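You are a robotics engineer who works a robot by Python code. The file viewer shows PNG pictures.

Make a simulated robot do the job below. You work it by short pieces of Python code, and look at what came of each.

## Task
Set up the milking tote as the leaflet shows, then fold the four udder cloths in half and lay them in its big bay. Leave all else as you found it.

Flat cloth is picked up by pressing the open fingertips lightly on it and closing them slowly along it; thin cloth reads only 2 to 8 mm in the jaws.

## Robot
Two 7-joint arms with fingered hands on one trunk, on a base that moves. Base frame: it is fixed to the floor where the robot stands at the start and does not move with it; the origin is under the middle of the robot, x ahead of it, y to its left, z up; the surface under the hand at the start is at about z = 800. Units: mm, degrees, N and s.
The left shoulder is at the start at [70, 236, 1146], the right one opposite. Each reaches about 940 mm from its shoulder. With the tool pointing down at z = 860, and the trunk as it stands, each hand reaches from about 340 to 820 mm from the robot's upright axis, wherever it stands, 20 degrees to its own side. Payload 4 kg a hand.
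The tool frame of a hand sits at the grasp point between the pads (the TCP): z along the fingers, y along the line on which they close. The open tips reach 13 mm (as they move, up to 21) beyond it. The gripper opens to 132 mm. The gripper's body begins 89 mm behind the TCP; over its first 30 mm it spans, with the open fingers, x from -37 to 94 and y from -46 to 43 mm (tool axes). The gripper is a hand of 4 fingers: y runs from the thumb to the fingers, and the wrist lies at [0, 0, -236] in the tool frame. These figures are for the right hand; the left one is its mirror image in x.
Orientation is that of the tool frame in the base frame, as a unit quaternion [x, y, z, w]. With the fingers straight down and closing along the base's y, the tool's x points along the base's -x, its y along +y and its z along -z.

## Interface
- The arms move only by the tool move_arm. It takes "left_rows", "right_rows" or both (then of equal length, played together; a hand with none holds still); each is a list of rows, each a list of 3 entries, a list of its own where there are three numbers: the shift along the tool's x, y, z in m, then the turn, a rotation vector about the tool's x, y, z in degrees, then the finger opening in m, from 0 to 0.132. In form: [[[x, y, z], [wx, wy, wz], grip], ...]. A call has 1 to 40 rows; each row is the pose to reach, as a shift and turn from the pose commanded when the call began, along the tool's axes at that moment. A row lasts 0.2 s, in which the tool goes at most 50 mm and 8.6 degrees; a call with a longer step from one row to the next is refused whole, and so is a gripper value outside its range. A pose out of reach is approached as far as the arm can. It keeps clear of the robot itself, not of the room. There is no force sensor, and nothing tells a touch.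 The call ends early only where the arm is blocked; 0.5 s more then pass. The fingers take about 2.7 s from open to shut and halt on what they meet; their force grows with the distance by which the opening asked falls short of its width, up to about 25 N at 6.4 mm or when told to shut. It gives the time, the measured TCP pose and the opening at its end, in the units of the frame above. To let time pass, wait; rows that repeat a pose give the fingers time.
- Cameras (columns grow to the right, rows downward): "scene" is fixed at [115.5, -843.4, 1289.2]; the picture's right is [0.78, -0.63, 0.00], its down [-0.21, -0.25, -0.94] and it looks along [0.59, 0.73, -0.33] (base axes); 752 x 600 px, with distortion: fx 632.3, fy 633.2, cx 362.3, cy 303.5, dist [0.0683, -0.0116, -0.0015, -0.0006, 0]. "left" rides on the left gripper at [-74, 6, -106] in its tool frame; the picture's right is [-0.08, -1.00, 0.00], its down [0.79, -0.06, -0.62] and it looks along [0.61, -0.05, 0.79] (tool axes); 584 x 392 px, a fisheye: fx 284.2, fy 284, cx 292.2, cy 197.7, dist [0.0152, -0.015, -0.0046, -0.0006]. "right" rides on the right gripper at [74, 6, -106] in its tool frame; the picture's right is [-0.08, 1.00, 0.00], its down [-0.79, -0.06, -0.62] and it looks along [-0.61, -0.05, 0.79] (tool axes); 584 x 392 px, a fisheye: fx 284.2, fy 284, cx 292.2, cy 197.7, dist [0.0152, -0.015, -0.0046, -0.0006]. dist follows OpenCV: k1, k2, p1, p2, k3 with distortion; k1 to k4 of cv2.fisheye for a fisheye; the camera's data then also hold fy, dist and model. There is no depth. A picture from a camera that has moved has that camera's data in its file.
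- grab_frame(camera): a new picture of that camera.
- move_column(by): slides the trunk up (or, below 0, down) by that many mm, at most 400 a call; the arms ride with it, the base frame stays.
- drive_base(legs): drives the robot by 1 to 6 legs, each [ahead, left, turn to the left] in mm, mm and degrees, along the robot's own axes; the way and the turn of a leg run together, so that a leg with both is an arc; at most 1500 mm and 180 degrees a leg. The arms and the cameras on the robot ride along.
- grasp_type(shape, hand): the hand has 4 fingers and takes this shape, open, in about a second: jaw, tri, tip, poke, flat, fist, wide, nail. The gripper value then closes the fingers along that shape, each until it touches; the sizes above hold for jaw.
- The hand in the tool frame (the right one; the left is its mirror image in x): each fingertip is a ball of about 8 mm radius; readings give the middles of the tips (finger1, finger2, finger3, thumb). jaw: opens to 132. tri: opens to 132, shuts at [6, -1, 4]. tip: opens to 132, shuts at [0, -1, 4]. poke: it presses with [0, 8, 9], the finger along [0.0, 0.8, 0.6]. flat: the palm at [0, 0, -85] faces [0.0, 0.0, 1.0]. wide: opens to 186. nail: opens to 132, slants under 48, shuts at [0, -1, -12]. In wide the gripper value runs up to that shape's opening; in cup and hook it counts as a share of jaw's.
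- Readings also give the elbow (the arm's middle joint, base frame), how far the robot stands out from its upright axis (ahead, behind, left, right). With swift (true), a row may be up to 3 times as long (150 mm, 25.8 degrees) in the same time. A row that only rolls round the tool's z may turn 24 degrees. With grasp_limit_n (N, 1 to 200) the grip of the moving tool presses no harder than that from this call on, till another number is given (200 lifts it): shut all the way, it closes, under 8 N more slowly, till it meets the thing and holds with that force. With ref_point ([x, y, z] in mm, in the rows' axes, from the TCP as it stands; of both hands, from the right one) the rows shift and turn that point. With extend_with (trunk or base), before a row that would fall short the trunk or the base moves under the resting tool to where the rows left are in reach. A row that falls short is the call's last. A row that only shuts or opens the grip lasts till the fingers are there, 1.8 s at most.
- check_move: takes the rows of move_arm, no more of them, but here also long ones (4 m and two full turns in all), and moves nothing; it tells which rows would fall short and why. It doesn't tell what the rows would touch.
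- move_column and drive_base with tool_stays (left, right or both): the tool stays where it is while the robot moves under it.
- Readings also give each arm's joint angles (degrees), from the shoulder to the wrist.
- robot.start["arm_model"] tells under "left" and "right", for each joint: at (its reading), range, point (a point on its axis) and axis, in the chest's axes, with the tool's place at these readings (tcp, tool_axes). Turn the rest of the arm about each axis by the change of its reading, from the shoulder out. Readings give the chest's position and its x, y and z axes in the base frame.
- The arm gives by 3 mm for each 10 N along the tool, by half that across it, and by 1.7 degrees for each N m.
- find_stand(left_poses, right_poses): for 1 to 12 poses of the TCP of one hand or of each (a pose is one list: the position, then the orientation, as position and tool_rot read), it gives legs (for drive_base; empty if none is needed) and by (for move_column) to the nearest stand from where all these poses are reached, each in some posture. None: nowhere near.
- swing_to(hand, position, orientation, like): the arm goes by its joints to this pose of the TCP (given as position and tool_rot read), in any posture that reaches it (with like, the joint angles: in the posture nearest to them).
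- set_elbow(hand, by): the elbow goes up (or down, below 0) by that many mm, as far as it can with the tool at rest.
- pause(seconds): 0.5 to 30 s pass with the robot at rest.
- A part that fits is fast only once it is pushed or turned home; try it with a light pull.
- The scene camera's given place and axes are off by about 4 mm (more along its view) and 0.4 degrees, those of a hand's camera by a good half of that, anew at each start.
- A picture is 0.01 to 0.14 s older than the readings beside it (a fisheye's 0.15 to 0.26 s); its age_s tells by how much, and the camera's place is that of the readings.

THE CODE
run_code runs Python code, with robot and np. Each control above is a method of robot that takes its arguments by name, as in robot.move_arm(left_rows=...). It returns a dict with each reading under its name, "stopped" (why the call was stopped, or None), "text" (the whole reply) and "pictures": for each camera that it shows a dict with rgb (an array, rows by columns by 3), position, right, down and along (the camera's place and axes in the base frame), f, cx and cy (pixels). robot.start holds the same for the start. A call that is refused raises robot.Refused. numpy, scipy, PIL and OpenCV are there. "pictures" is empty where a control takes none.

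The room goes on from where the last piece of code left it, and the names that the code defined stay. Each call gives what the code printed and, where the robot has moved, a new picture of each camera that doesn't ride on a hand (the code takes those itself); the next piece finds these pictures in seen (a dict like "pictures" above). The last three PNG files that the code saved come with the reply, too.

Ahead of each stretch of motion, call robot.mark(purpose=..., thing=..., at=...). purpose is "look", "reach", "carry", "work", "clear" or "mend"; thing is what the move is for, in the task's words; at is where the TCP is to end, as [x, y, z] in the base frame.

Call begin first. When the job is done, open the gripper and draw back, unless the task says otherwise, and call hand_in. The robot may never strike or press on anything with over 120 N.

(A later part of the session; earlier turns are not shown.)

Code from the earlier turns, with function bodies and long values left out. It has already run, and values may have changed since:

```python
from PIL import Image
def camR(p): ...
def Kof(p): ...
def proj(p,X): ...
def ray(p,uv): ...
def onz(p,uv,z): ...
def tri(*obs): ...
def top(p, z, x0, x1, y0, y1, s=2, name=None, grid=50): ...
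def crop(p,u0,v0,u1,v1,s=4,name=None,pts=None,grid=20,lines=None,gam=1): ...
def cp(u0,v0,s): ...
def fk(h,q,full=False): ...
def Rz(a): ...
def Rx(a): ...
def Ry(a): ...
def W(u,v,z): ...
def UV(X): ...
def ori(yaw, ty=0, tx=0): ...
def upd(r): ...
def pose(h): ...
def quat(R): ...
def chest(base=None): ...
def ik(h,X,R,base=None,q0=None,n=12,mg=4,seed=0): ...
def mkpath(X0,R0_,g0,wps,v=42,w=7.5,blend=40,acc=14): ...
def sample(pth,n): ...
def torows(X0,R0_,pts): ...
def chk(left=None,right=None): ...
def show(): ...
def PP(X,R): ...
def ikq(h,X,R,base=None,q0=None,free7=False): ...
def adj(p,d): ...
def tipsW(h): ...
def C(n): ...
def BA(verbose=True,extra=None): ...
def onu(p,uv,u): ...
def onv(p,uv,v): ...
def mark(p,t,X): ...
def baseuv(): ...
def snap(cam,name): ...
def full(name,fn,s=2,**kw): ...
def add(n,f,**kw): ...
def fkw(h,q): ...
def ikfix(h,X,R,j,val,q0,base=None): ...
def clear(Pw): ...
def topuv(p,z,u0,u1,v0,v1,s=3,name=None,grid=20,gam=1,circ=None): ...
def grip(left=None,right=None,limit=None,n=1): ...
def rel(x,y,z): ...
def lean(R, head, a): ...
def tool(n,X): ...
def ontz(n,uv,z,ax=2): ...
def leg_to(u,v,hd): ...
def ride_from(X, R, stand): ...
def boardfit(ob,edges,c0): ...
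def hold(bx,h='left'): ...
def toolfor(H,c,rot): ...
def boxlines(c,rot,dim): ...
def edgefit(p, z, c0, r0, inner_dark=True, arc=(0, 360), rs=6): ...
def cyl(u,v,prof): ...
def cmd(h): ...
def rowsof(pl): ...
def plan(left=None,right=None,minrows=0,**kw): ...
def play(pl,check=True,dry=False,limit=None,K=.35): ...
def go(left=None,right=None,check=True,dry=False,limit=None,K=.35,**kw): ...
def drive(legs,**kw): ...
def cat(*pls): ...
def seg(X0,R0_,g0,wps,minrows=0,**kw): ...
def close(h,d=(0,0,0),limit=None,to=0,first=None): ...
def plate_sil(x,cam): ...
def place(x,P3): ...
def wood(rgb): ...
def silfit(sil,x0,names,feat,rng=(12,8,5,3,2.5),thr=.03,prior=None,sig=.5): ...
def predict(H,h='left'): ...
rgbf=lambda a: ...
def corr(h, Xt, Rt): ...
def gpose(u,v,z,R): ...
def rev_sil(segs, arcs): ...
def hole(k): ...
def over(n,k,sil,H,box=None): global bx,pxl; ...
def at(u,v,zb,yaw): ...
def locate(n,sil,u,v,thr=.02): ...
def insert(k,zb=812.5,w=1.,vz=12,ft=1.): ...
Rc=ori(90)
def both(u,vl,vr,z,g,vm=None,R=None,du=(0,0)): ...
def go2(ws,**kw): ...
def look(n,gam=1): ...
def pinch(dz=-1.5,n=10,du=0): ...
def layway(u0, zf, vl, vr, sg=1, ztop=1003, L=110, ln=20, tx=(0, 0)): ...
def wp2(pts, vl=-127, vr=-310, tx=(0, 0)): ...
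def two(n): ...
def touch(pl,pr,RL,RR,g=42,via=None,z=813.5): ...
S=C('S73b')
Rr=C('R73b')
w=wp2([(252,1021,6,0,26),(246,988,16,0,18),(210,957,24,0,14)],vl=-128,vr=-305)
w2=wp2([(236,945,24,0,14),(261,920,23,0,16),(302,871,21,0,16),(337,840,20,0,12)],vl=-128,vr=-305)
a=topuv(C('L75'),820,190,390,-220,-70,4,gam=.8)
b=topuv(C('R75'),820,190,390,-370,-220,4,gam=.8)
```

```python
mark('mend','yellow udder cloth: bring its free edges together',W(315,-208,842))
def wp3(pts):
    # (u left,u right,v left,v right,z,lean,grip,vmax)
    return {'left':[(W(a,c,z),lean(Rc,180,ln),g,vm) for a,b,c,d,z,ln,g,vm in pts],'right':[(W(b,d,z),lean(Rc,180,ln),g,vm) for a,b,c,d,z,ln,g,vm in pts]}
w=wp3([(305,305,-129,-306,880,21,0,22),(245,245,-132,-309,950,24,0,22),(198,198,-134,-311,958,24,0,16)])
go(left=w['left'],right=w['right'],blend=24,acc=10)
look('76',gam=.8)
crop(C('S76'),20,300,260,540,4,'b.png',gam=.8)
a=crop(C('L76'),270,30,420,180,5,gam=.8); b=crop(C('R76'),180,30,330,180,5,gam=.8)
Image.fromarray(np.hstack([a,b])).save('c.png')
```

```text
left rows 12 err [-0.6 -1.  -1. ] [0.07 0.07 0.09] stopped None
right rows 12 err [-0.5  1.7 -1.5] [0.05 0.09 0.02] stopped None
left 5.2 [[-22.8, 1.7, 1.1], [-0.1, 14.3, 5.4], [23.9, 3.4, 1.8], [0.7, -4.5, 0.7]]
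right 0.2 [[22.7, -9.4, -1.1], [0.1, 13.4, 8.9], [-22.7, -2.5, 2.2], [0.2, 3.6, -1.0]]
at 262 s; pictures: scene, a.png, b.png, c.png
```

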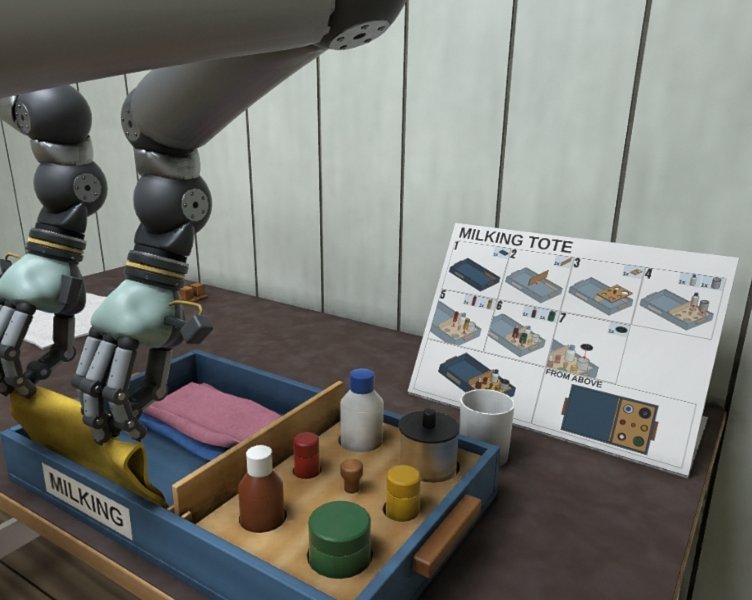

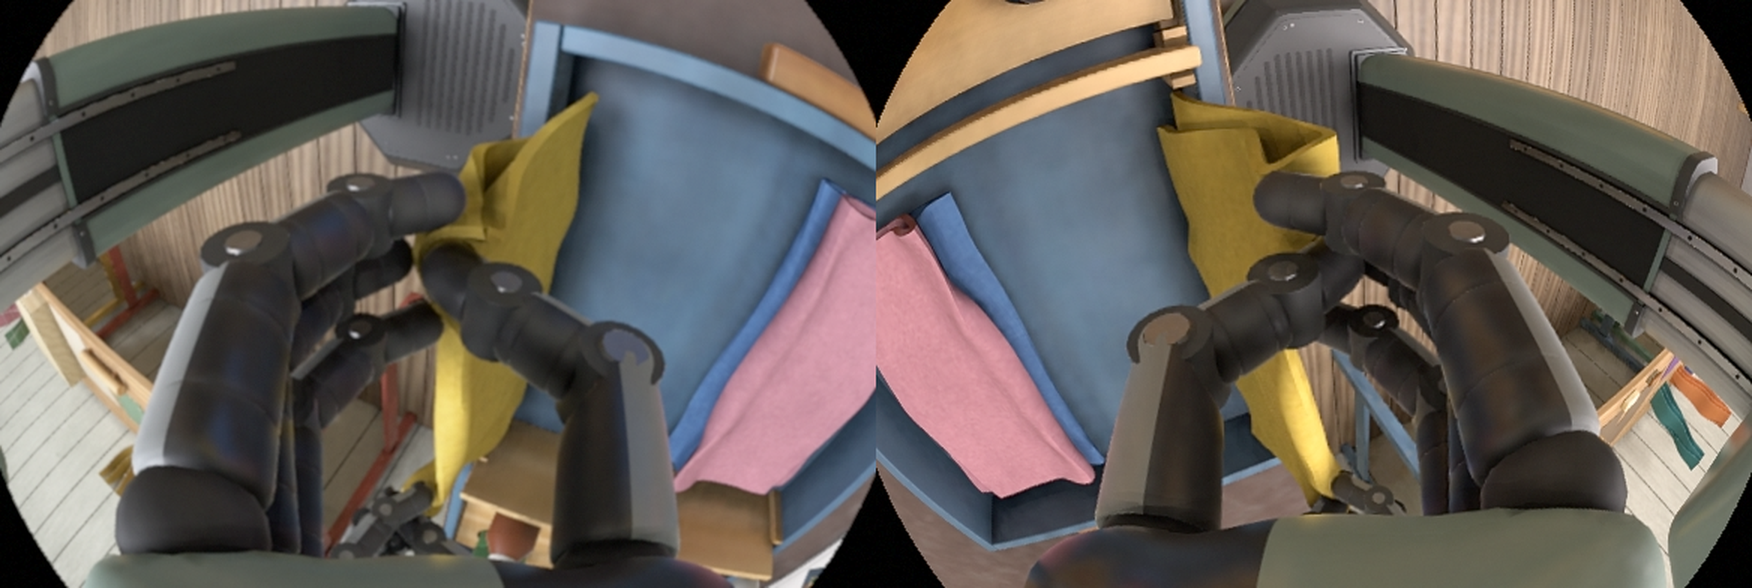

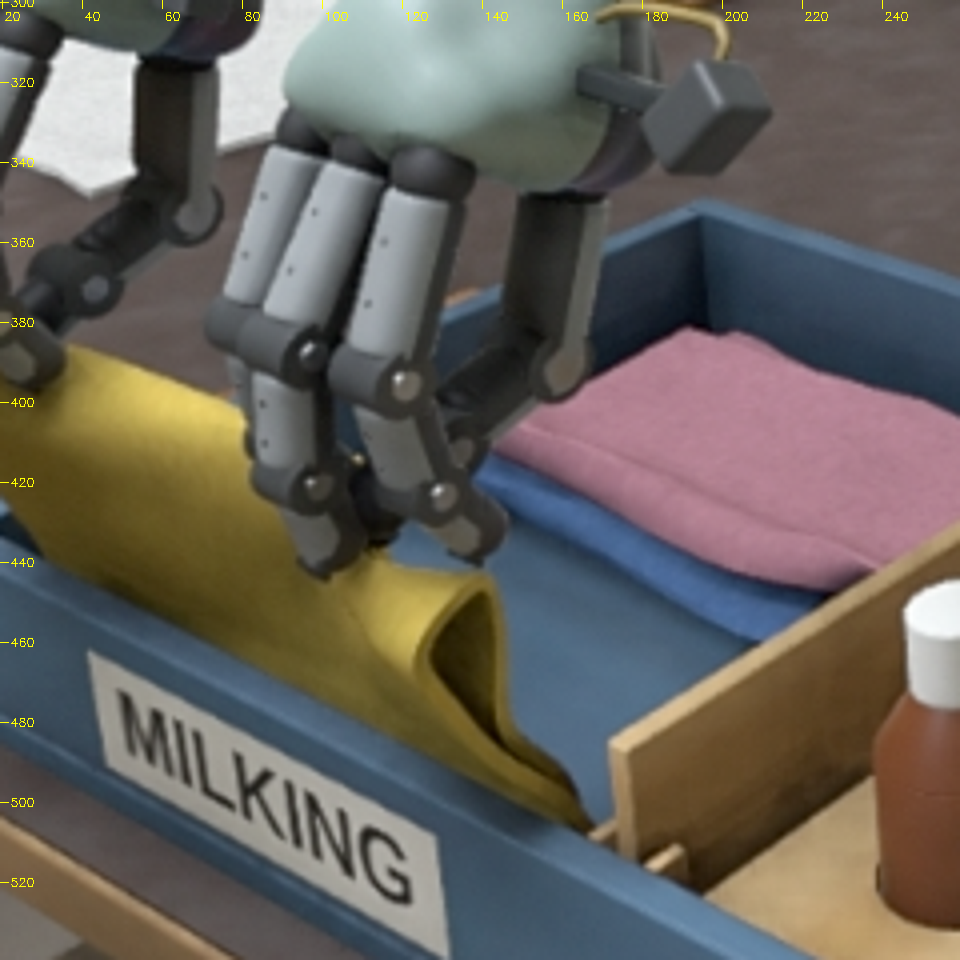

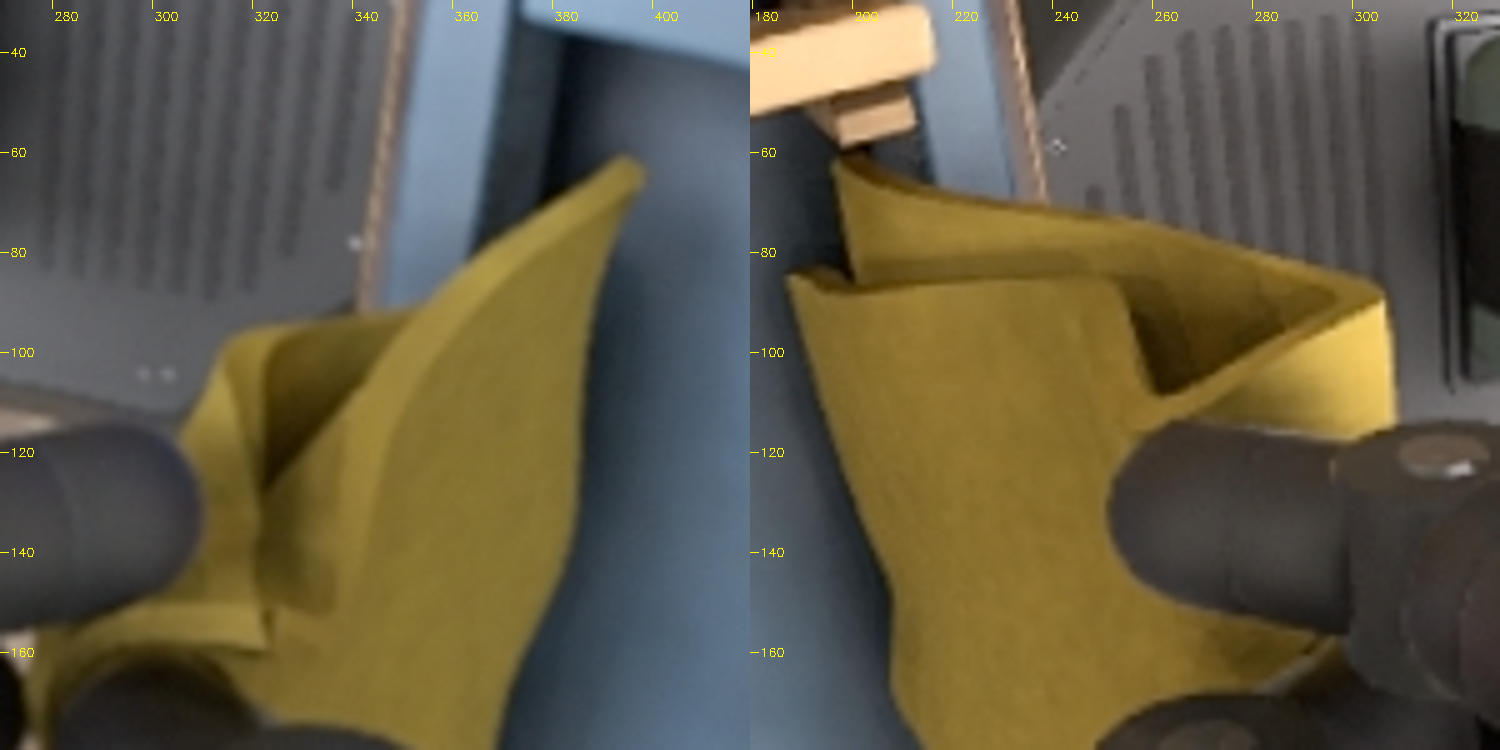

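```python
L=C('L76');Rr=C('R76')
for z in (815,825,835):
    print(z,'L far',UV(onz(L,(396,63),z)).round(),'L edge',[UV(onz(L,p,z)).round()[:2] for p in [(387,100),(384,140),(369,175)]],'R near',UV(onz(Rr,(198,61),z)).round(),'R far',UV(onz(Rr,(188,84),z)).round(),[UV(onz(Rr,p,z)).round()[:2] for p in [(200,128),(208,165)]])
```

```text
815 L far [222. -94. 815.] L edge [array([ 221., -127.]), array([ 226., -163.]), array([ 221., -203.])] R near [ 217. -349.  815.] R far [ 229. -332.  815.] [array([ 228., -290.]), array([ 230., -251.])]
825 L far [222. -93. 825.] L edge [array([ 221., -124.]), array([ 227., -159.]), array([ 222., -197.])] R near [ 218. -350.  825.] R far [ 229. -334.  825.] [array([ 228., -294.]), array([ 230., -257.])]
835 L far [223. -91. 835.] L edge [array([ 222., -122.]), array([ 227., -155.]), array([ 222., -191.])] R near [ 219. -352.  835.] R far [ 230. -336.  835.] [array([ 229., -298.]), array([ 230., -262.])]
at 262 s; pictures: none, as the robot has not moved
```

```python
w=wp3([(222,224,-131,-308,946,24,0,12),(238,241,-120,-297,932,24,0,12),(254,259,-119,-296,915,23,0,16),(287,297,-119,-296,872,21,0,16),(308,322,-119,-296,843,20,0,12)])
go(left=w['left'],right=w['right'],blend=12)
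look('77',gam=.8)
a=topuv(C('L77'),820,190,390,-220,-70,4,gam=.8); b=topuv(C('R77'),820,190,390,-370,-220,4,gam=.8)
Image.fromarray(np.hstack([a,b])).save('b.png')
crop(C('S77'),20,340,280,540,4,'c.png',gam=.8)
```

```text
left rows 14 err [0.8 0.2 0. ] [-0.11  0.18 -0.06] stopped None
right rows 14 err [0.1 0.4 0.4] [ 0.15  0.4  -0.18] stopped None
left 5.1 [[-22.8, 1.7, 1.1], [-0.1, 14.3, 5.4], [23.9, 3.4, 1.8], [0.7, -4.5, 0.7]]
right 0.2 [[22.7, -9.4, -1.1], [0.1, 13.4, 8.9], [-22.7, -2.5, 2.2], [0.2, 3.6, -1.0]]
at 265 s; pictures: scene, a.png, b.png, c.png
```

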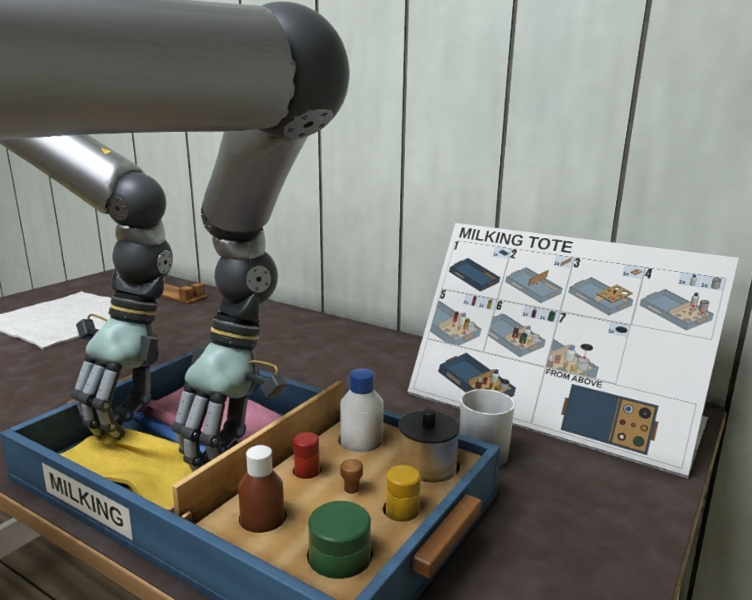

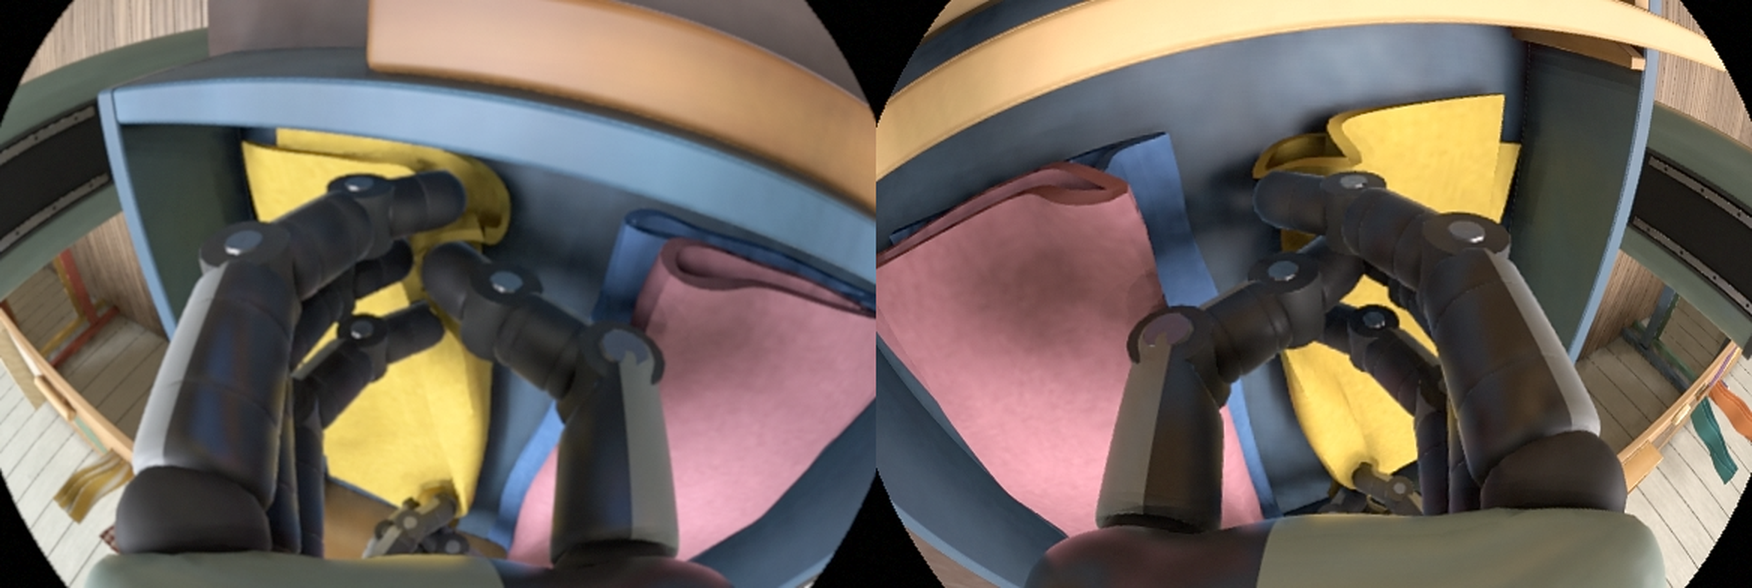

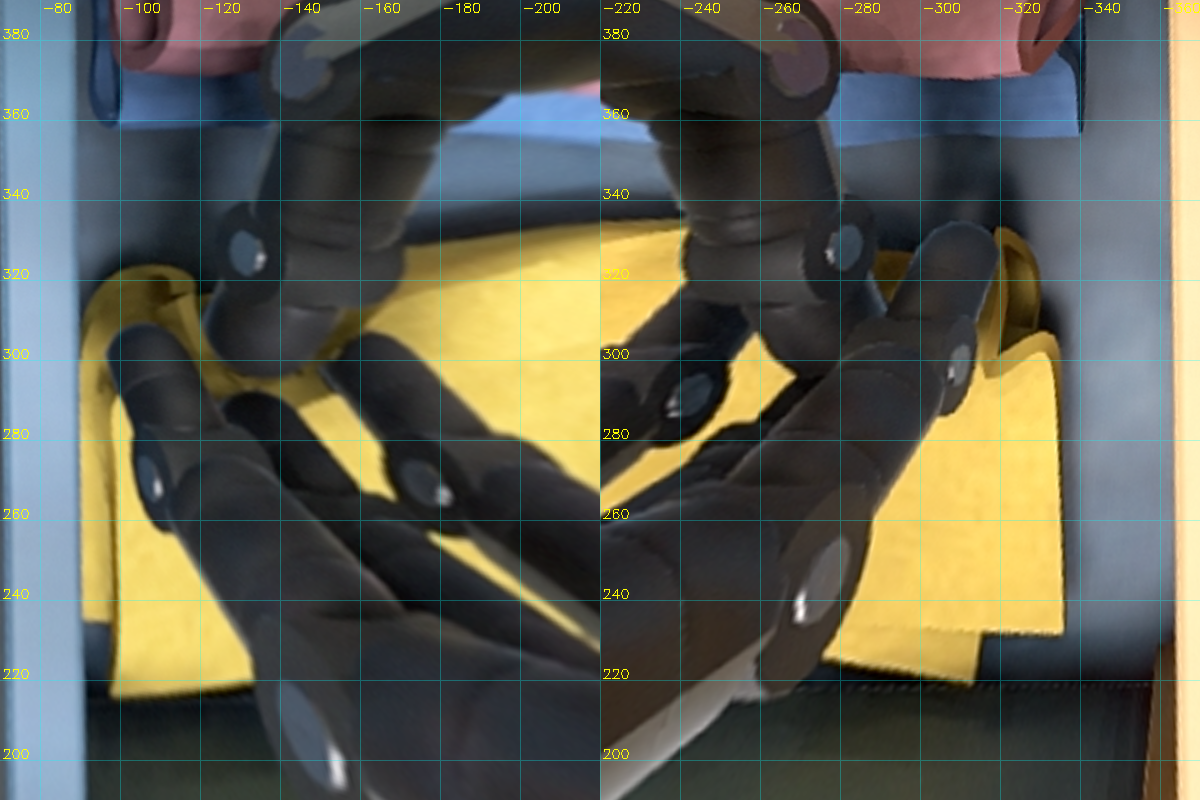

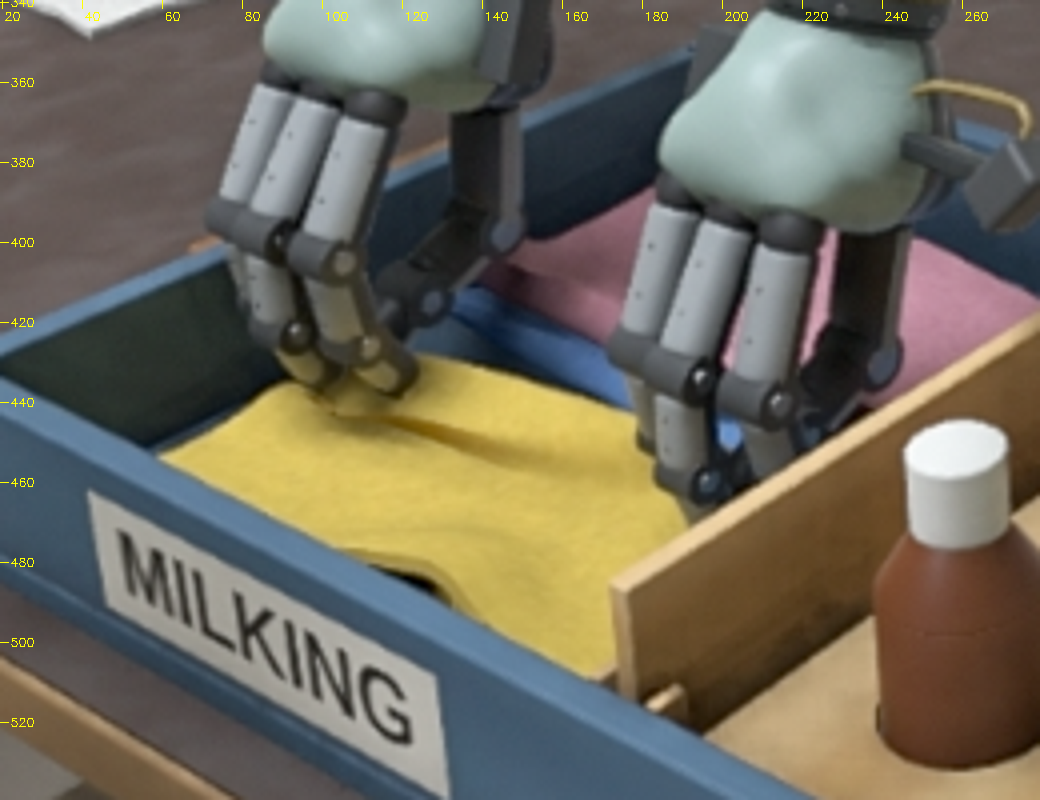

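```python
mark('clear','yellow udder cloth',W(322,-210,892))
def wpt(u,v,z,ln,g,vm,R=None): return (W(u,v,z),lean(Rc if R is None else R,180,ln),g,vm)
wl=[wpt(318,-119,842,13,15,5),wpt(334,-119,841,1,26,8),wpt(337,-120,852,-3,30,12),wpt(322,-122,892,0,30,20)]
wr=[wpt(326,-296,843,14,15,5),wpt(332,-296,846,4,26,8),wpt(333,-297,856,0,30,12),wpt(318,-300,892,0,30,20)]
go(left=wl,right=wr,blend=10)
look('78',gam=.8)
a=topuv(C('L78'),820,190,390,-220,-70,4,gam=.8); b=topuv(C('R78'),820,190,390,-370,-220,4,gam=.8)
Image.fromarray(np.hstack([a,b])).save('b.png')
crop(C('S78'),20,340,280,540,4,'c.png',gam=.8)
```

```text
left rows 22 err [-0.2  0.6  0.6] [ 0.25  0.05 -0.02] stopped None
right rows 22 err [-1.8 -0.8  0.3] [-0.02 -0.16 -0.18] stopped None
left 29.4 [[-23.3, 22.2, 5.0], [0.1, 23.5, 5.7], [23.0, 23.7, 4.6], [0.1, -24.5, 4.1]]
right 29.9 [[23.6, 22.7, 5.1], [0.4, 23.2, 5.0], [-23.0, 22.8, 4.6], [-0.5, -23.8, 3.6]]
at 270 s; pictures: scene, a.png, b.png, c.png
```

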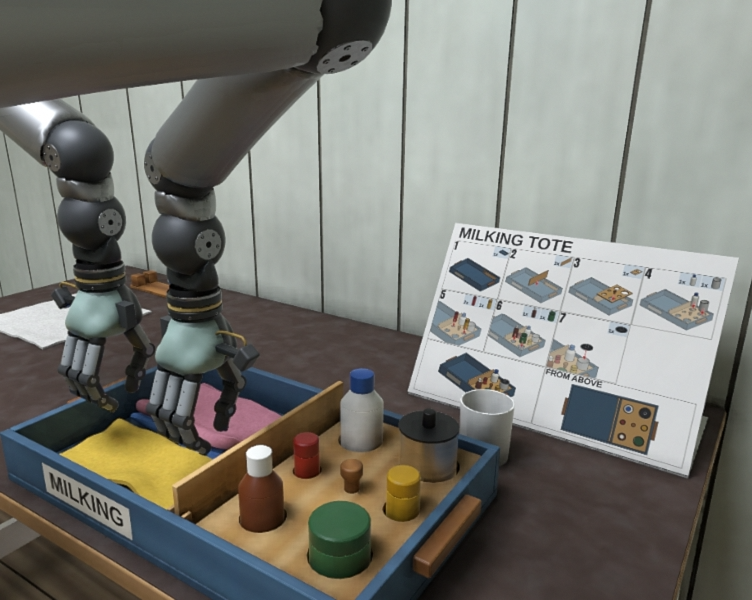

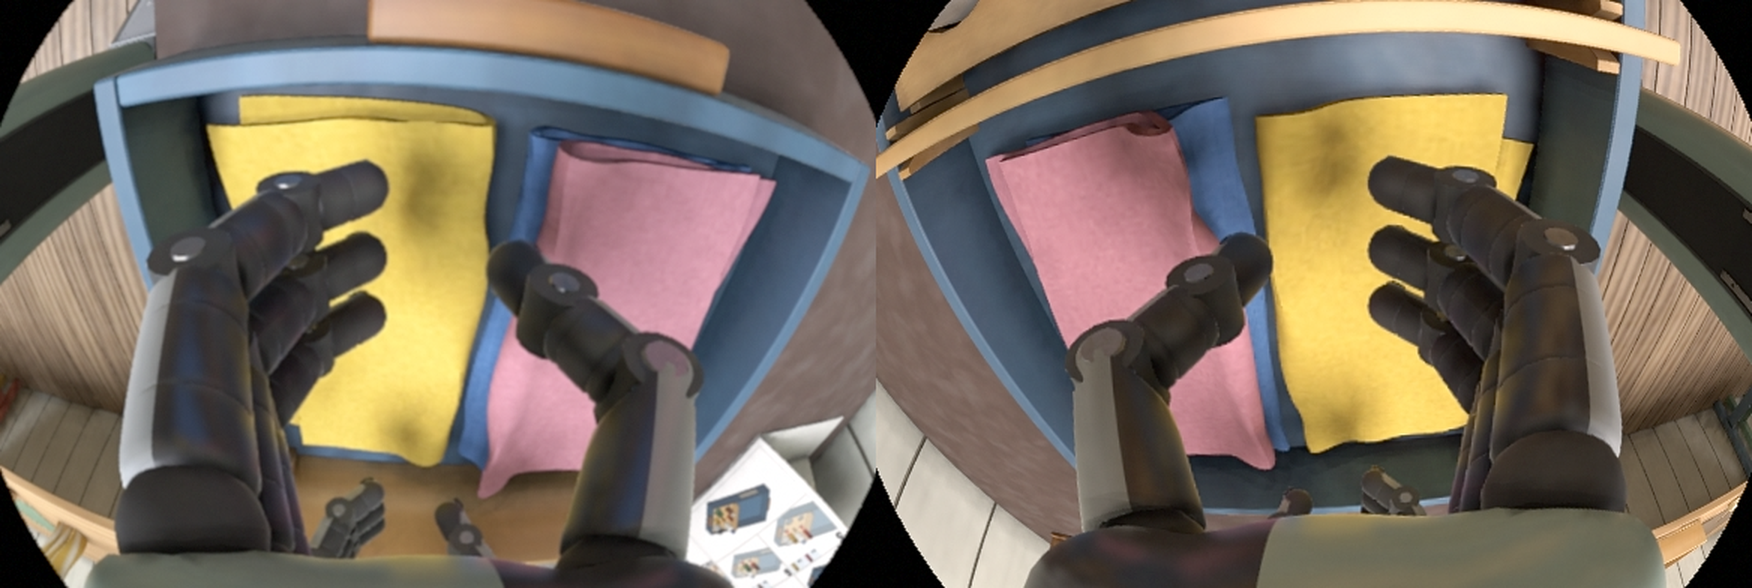

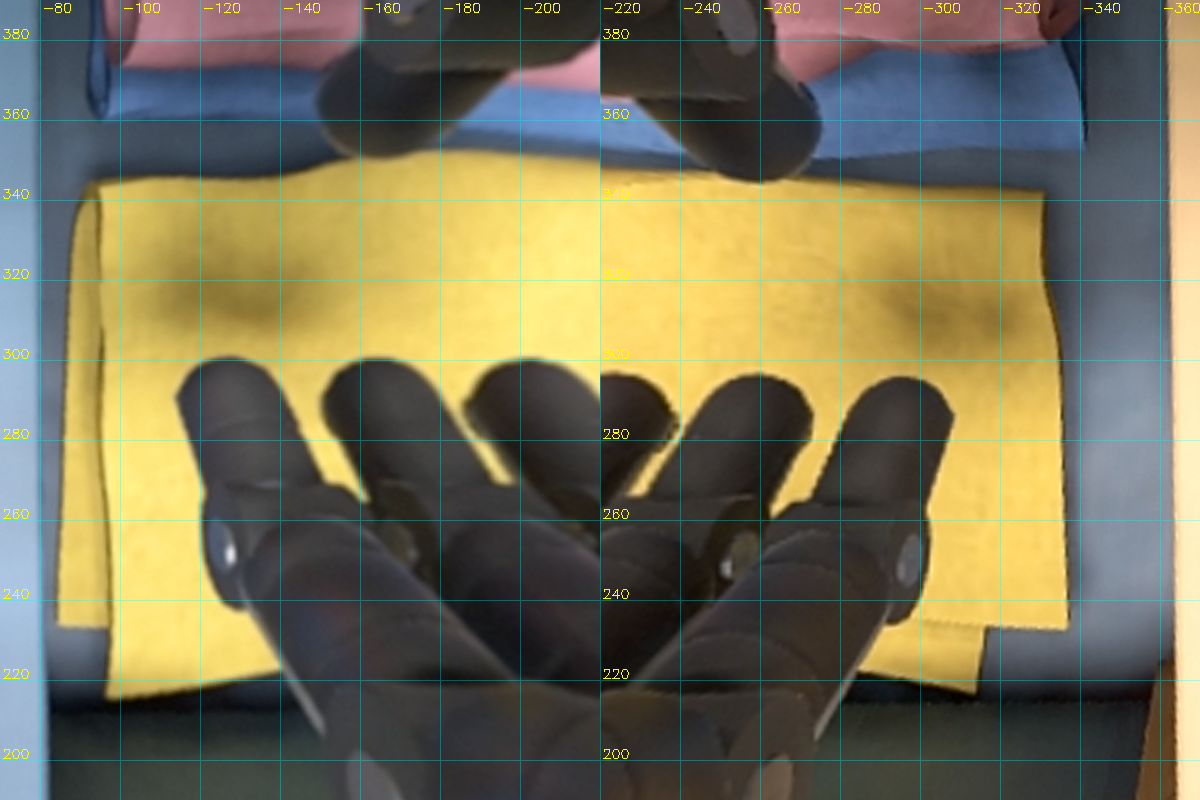

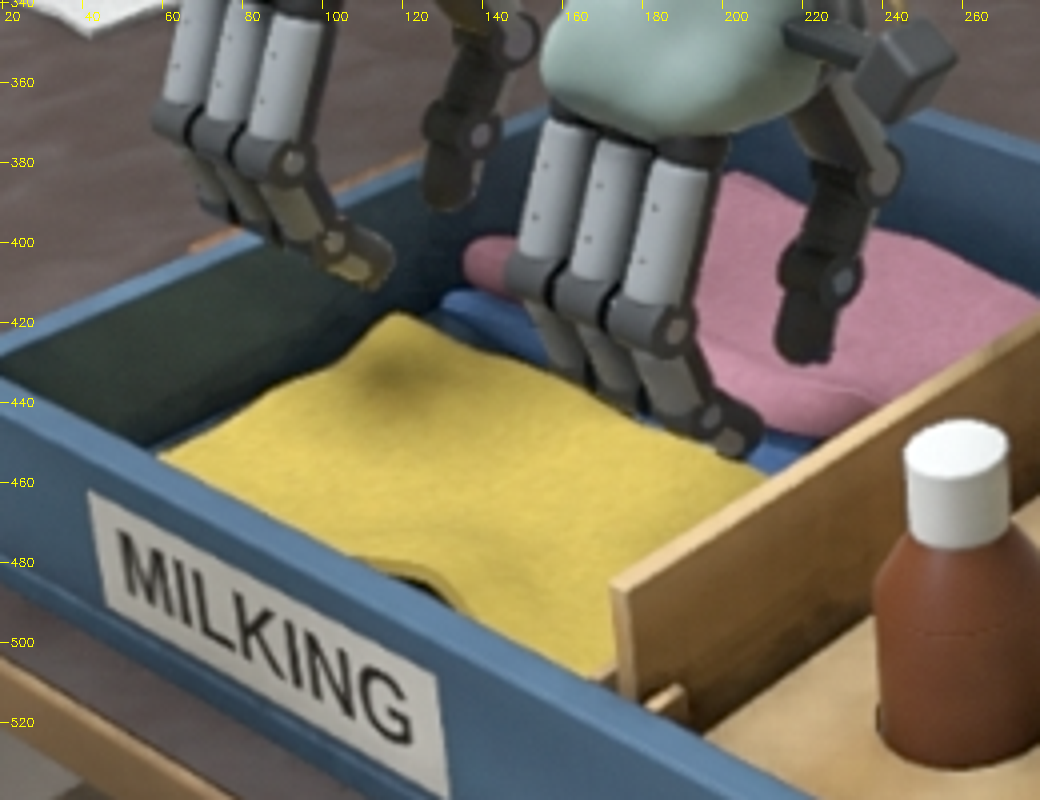

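```python
S=C('S78');Rr=C('R78');L=C('L78')
X0,R0=pose('right')
for nm,a,b in [('mid joint',(188.7,421.5),(456.7,158.5)),('distal',(196.7,443.5),(394,117))]:
    X,e=tri((S,a),(Rr,b)); print(nm,(R0.T@(X-X0)).round(1),e)
for nm,c,px,z in [('L up',L,(138,83.5),817),('L low',L,(160,65),816),('R up',Rr,(420.5,63),817),('R low',Rr,(438,96),816)]: print(nm,UV(onz(c,px,z)).round(1))
```

```text
mid joint [ 32.7  46.8 -43.7] [0.7, 0.7]
distal [ 31.5  37.6 -11.2] [0.8, 0.8]
L up [214.2 -97.8 817. ]
L low [232.4 -85.9 816. ]
R up [ 231.2 -336.2  817. ]
R low [ 214.4 -312.4  816. ]
at 270 s; pictures: none, as the robot has not moved
```

```python
mark('mend','yellow udder cloth: slide the upper half square onto the lower',W(286,-203,834))
wl=[wpt(282,-128,848,-5,30,24),wpt(282,-128,833.8,-5,30,6),wpt(291,-122.5,833.8,-5,30,4,ori(86))]
wr=[wpt(291,-302,848,-5,30,24),wpt(291,-302,833.8,-5,30,6),wpt(283,-293,833.8,-5,30,4,ori(86))]
go(left=wl,right=wr,blend=3,K=0)
look('79',gam=.8)
a=topuv(C('L79'),818,190,390,-220,-70,4,gam=.8); b=topuv(C('R79'),818,190,390,-370,-220,4,gam=.8)
Image.fromarray(np.hstack([a,b])).save('b.png')
crop(C('S79'),20,340,280,540,4,'c.png',gam=.8)
for h in('left','right'): print(h,[round(float(t[2]),1) for t in tipsW(h)])
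```

```text
left rows 12 err [-1.5 -0.   0.6] [ 0.05 -0.12  0.08] stopped None
right rows 12 err [ 0.9 -0.9  0. ] [-0.01 -0.02 -0.01] stopped None
left 29.8 [[-23.3, 22.2, 5.0], [0.4, 23.7, 4.5], [23.3, 22.8, 5.8], [0.1, -24.5, 4.1]]
right 29.2 [[23.6, 22.7, 5.1], [-0.2, 21.6, 4.6], [-23.0, 22.8, 4.6], [-0.5, -23.8, 3.6]]
left [827.6, 827.8, 826.4, 832.5]
right [826.6, 827.3, 827.4, 832.3]
at 273 s; pictures: scene, a.png, b.png, c.png
```

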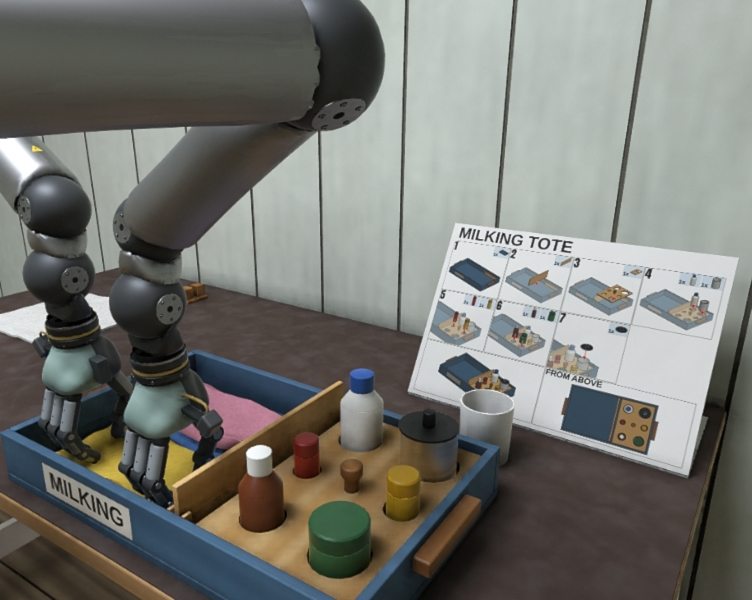

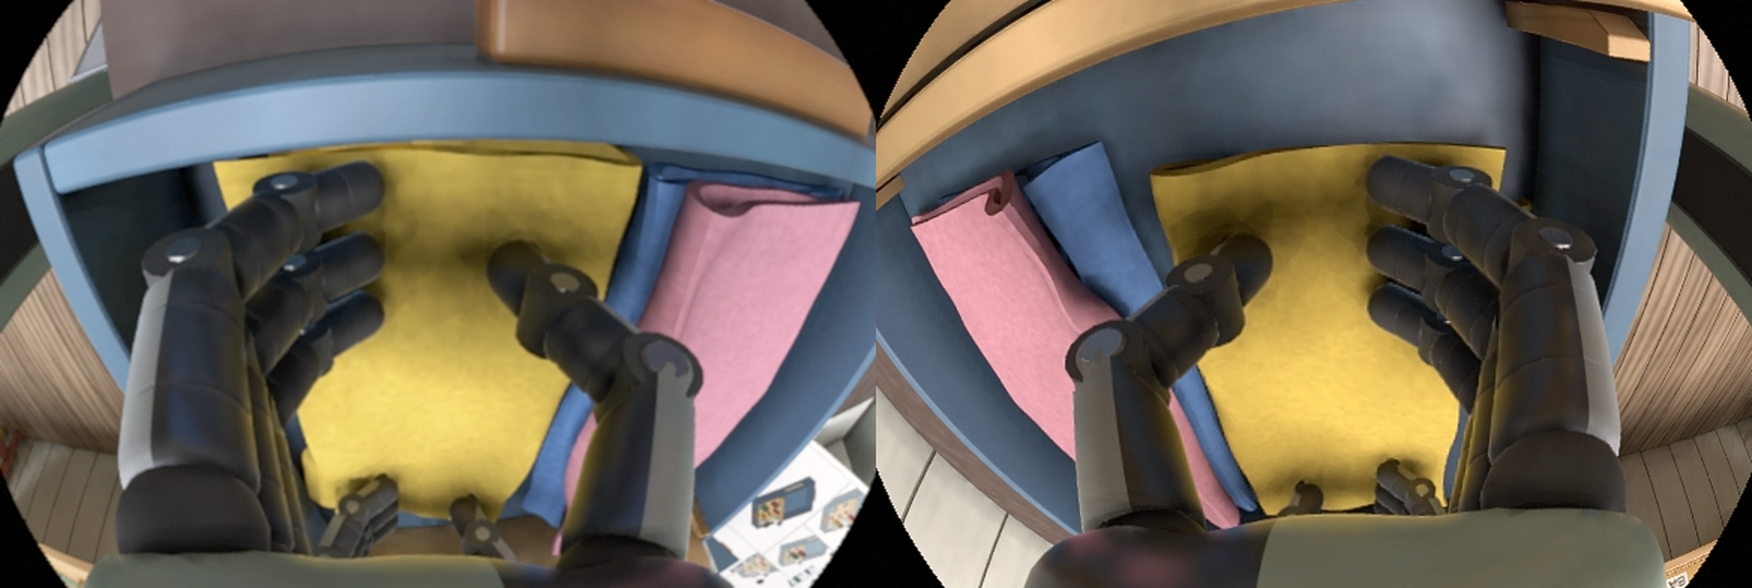

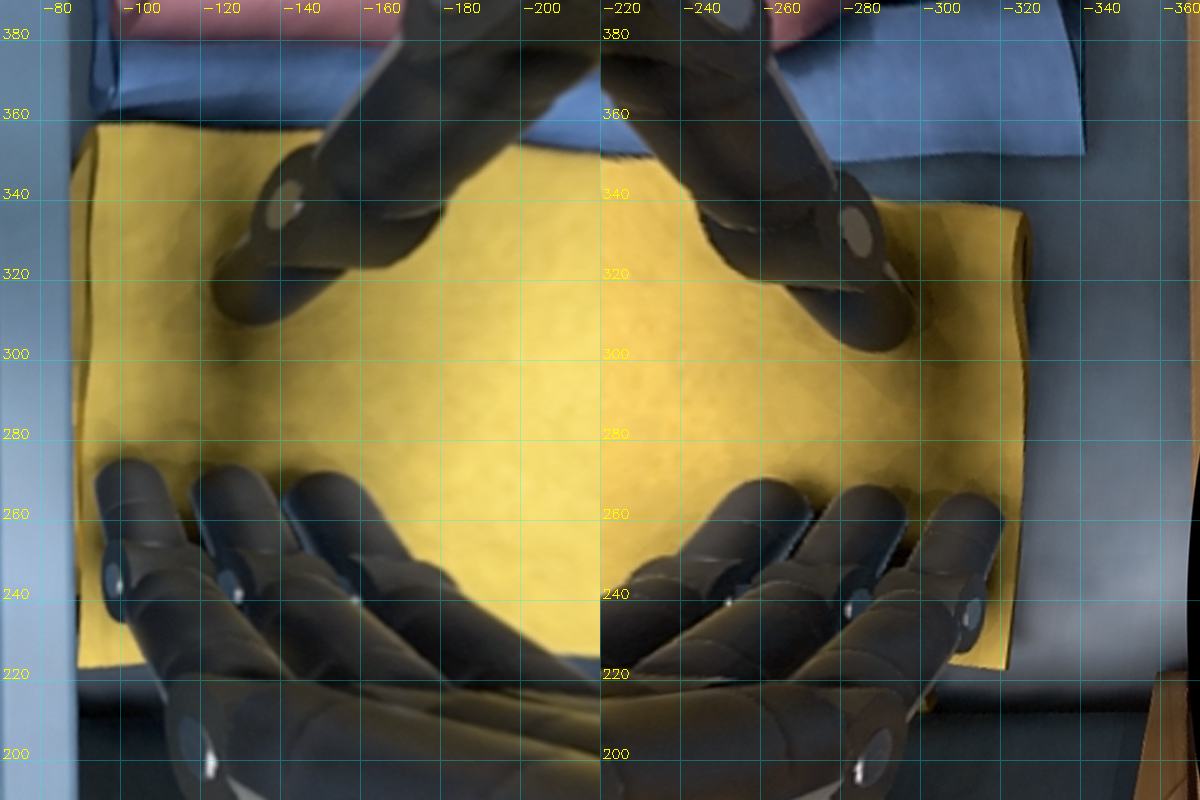

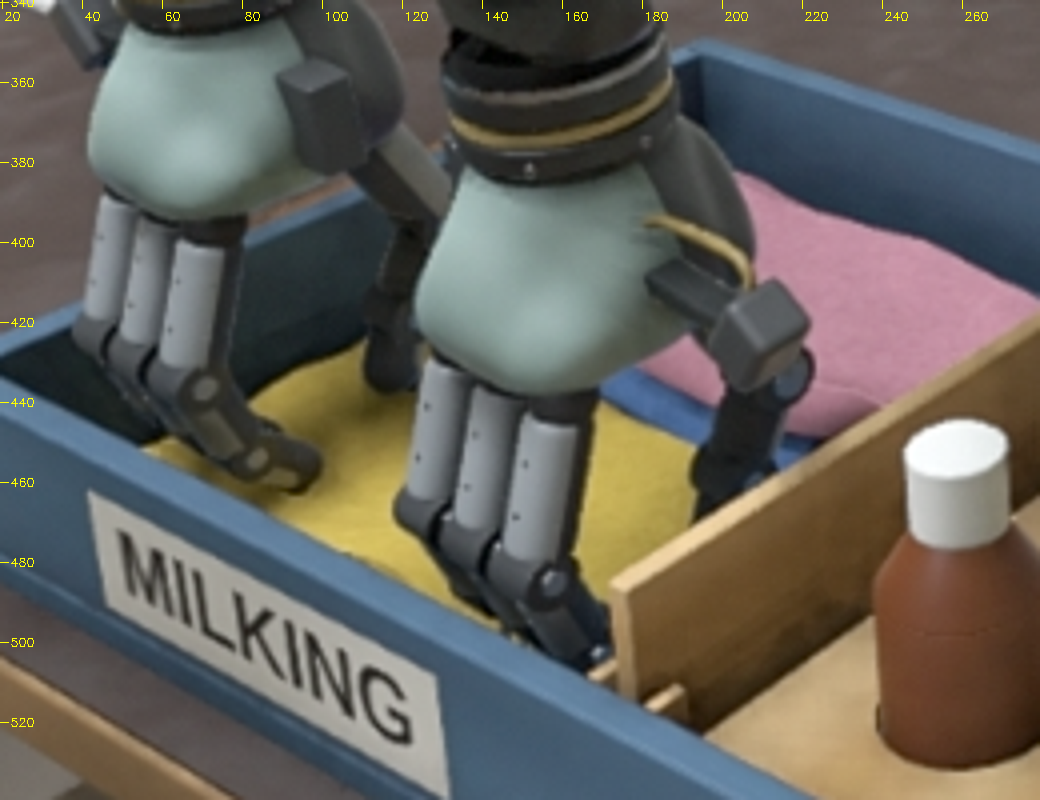

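```python
L=C('L79');Rr=C('R79')
a=crop(L,120,80,240,150,7,gam=.7); b=crop(Rr,380,85,500,155,7,gam=.7)
Image.fromarray(np.vstack([a,b])).save('a.png')
a=crop(L,180,280,300,360,7,gam=.7); b=crop(Rr,300,270,420,350,7,gam=.7)
Image.fromarray(np.vstack([a,b])).save('b.png')
for nm,c,px,z in [('L up',L,(143,107),817),('L low',L,(168,102),816),('R up',Rr,(419,99),817),('R low',Rr,(437,134),816)]: print(nm,UV(onz(c,px,z)).round(1))
```

```text
L up [223.3 -89.6 817. ]
L low [235.8 -89.  816. ]
R up [ 222.4 -321.1  817. ]
R low [ 211.1 -301.9  816. ]
at 273 s; pictures: a.png, b.png
```

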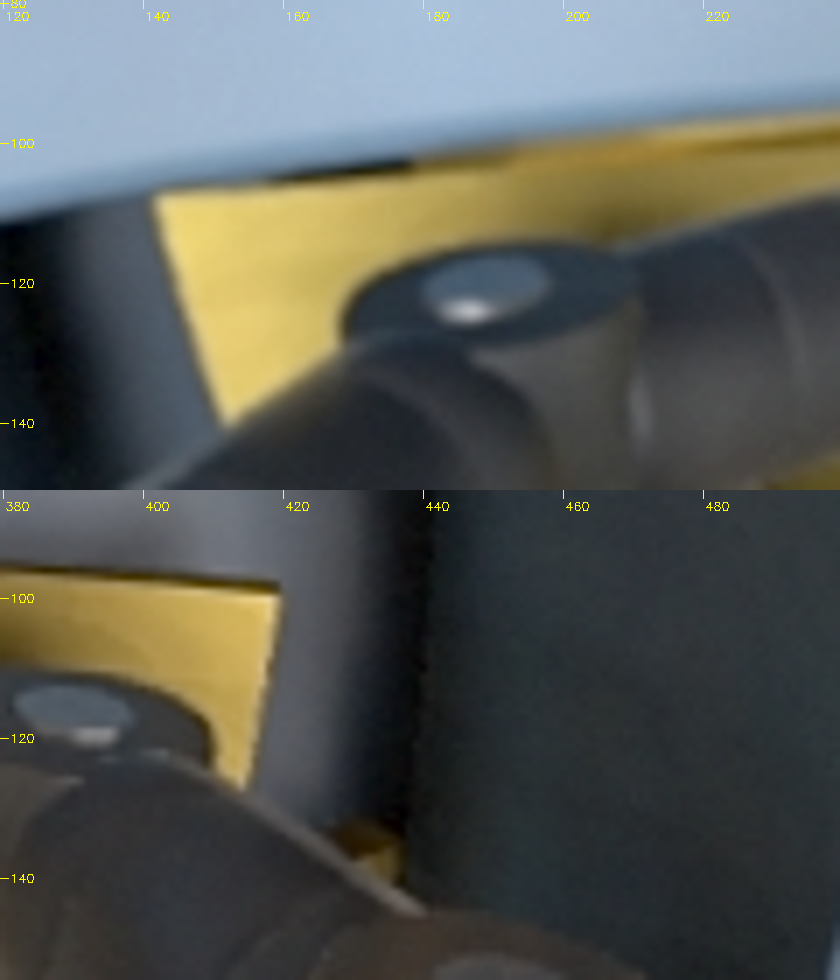

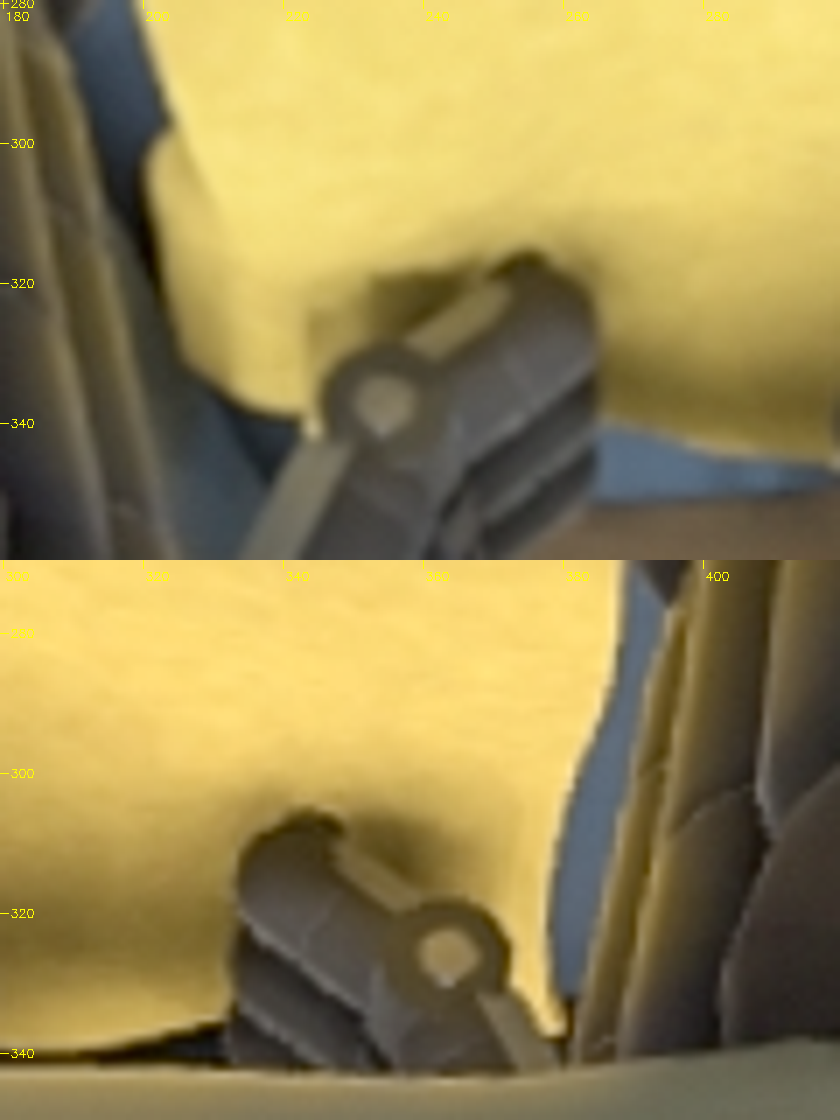

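```python
mark('clear','yellow udder cloth',W(330,-210,905))
wl=[wpt(293,-123,856,-4,32,16,ori(87)),wpt(345,-124,908,0,44,26)]
wr=[wpt(287,-294,856,-4,32,16,ori(87)),wpt(345,-304,908,0,44,26)]
go(left=wl,right=wr,blend=16)
look('80',gam=.8)
a=topuv(C('L80'),818,190,400,-220,-60,4,gam=.8); b=topuv(C('R80'),818,190,400,-370,-220,4,gam=.8)
Image.fromarray(np.hstack([a,b])).save('b.png')
crop(C('S80'),20,340,280,540,4,'c.png',gam=.8)
```

```text
left rows 6 err [-1.8  0.6 -0.2] [0.02 0.16 0.23] stopped None
right rows 6 err [ 0.8 -1.5  0.3] [0.   0.   0.07] stopped None
left 43.0 [[-22.7, 30.2, 4.5], [0.3, 29.7, 6.2], [23.6, 30.0, 4.7], [-0.2, -32.0, 3.8]]
right 42.6 [[22.9, 30.4, 5.6], [0.5, 28.9, 4.8], [-22.7, 29.0, 6.1], [-0.1, -32.1, 4.0]]
at 274 s; pictures: scene, a.png, b.png, c.png
```

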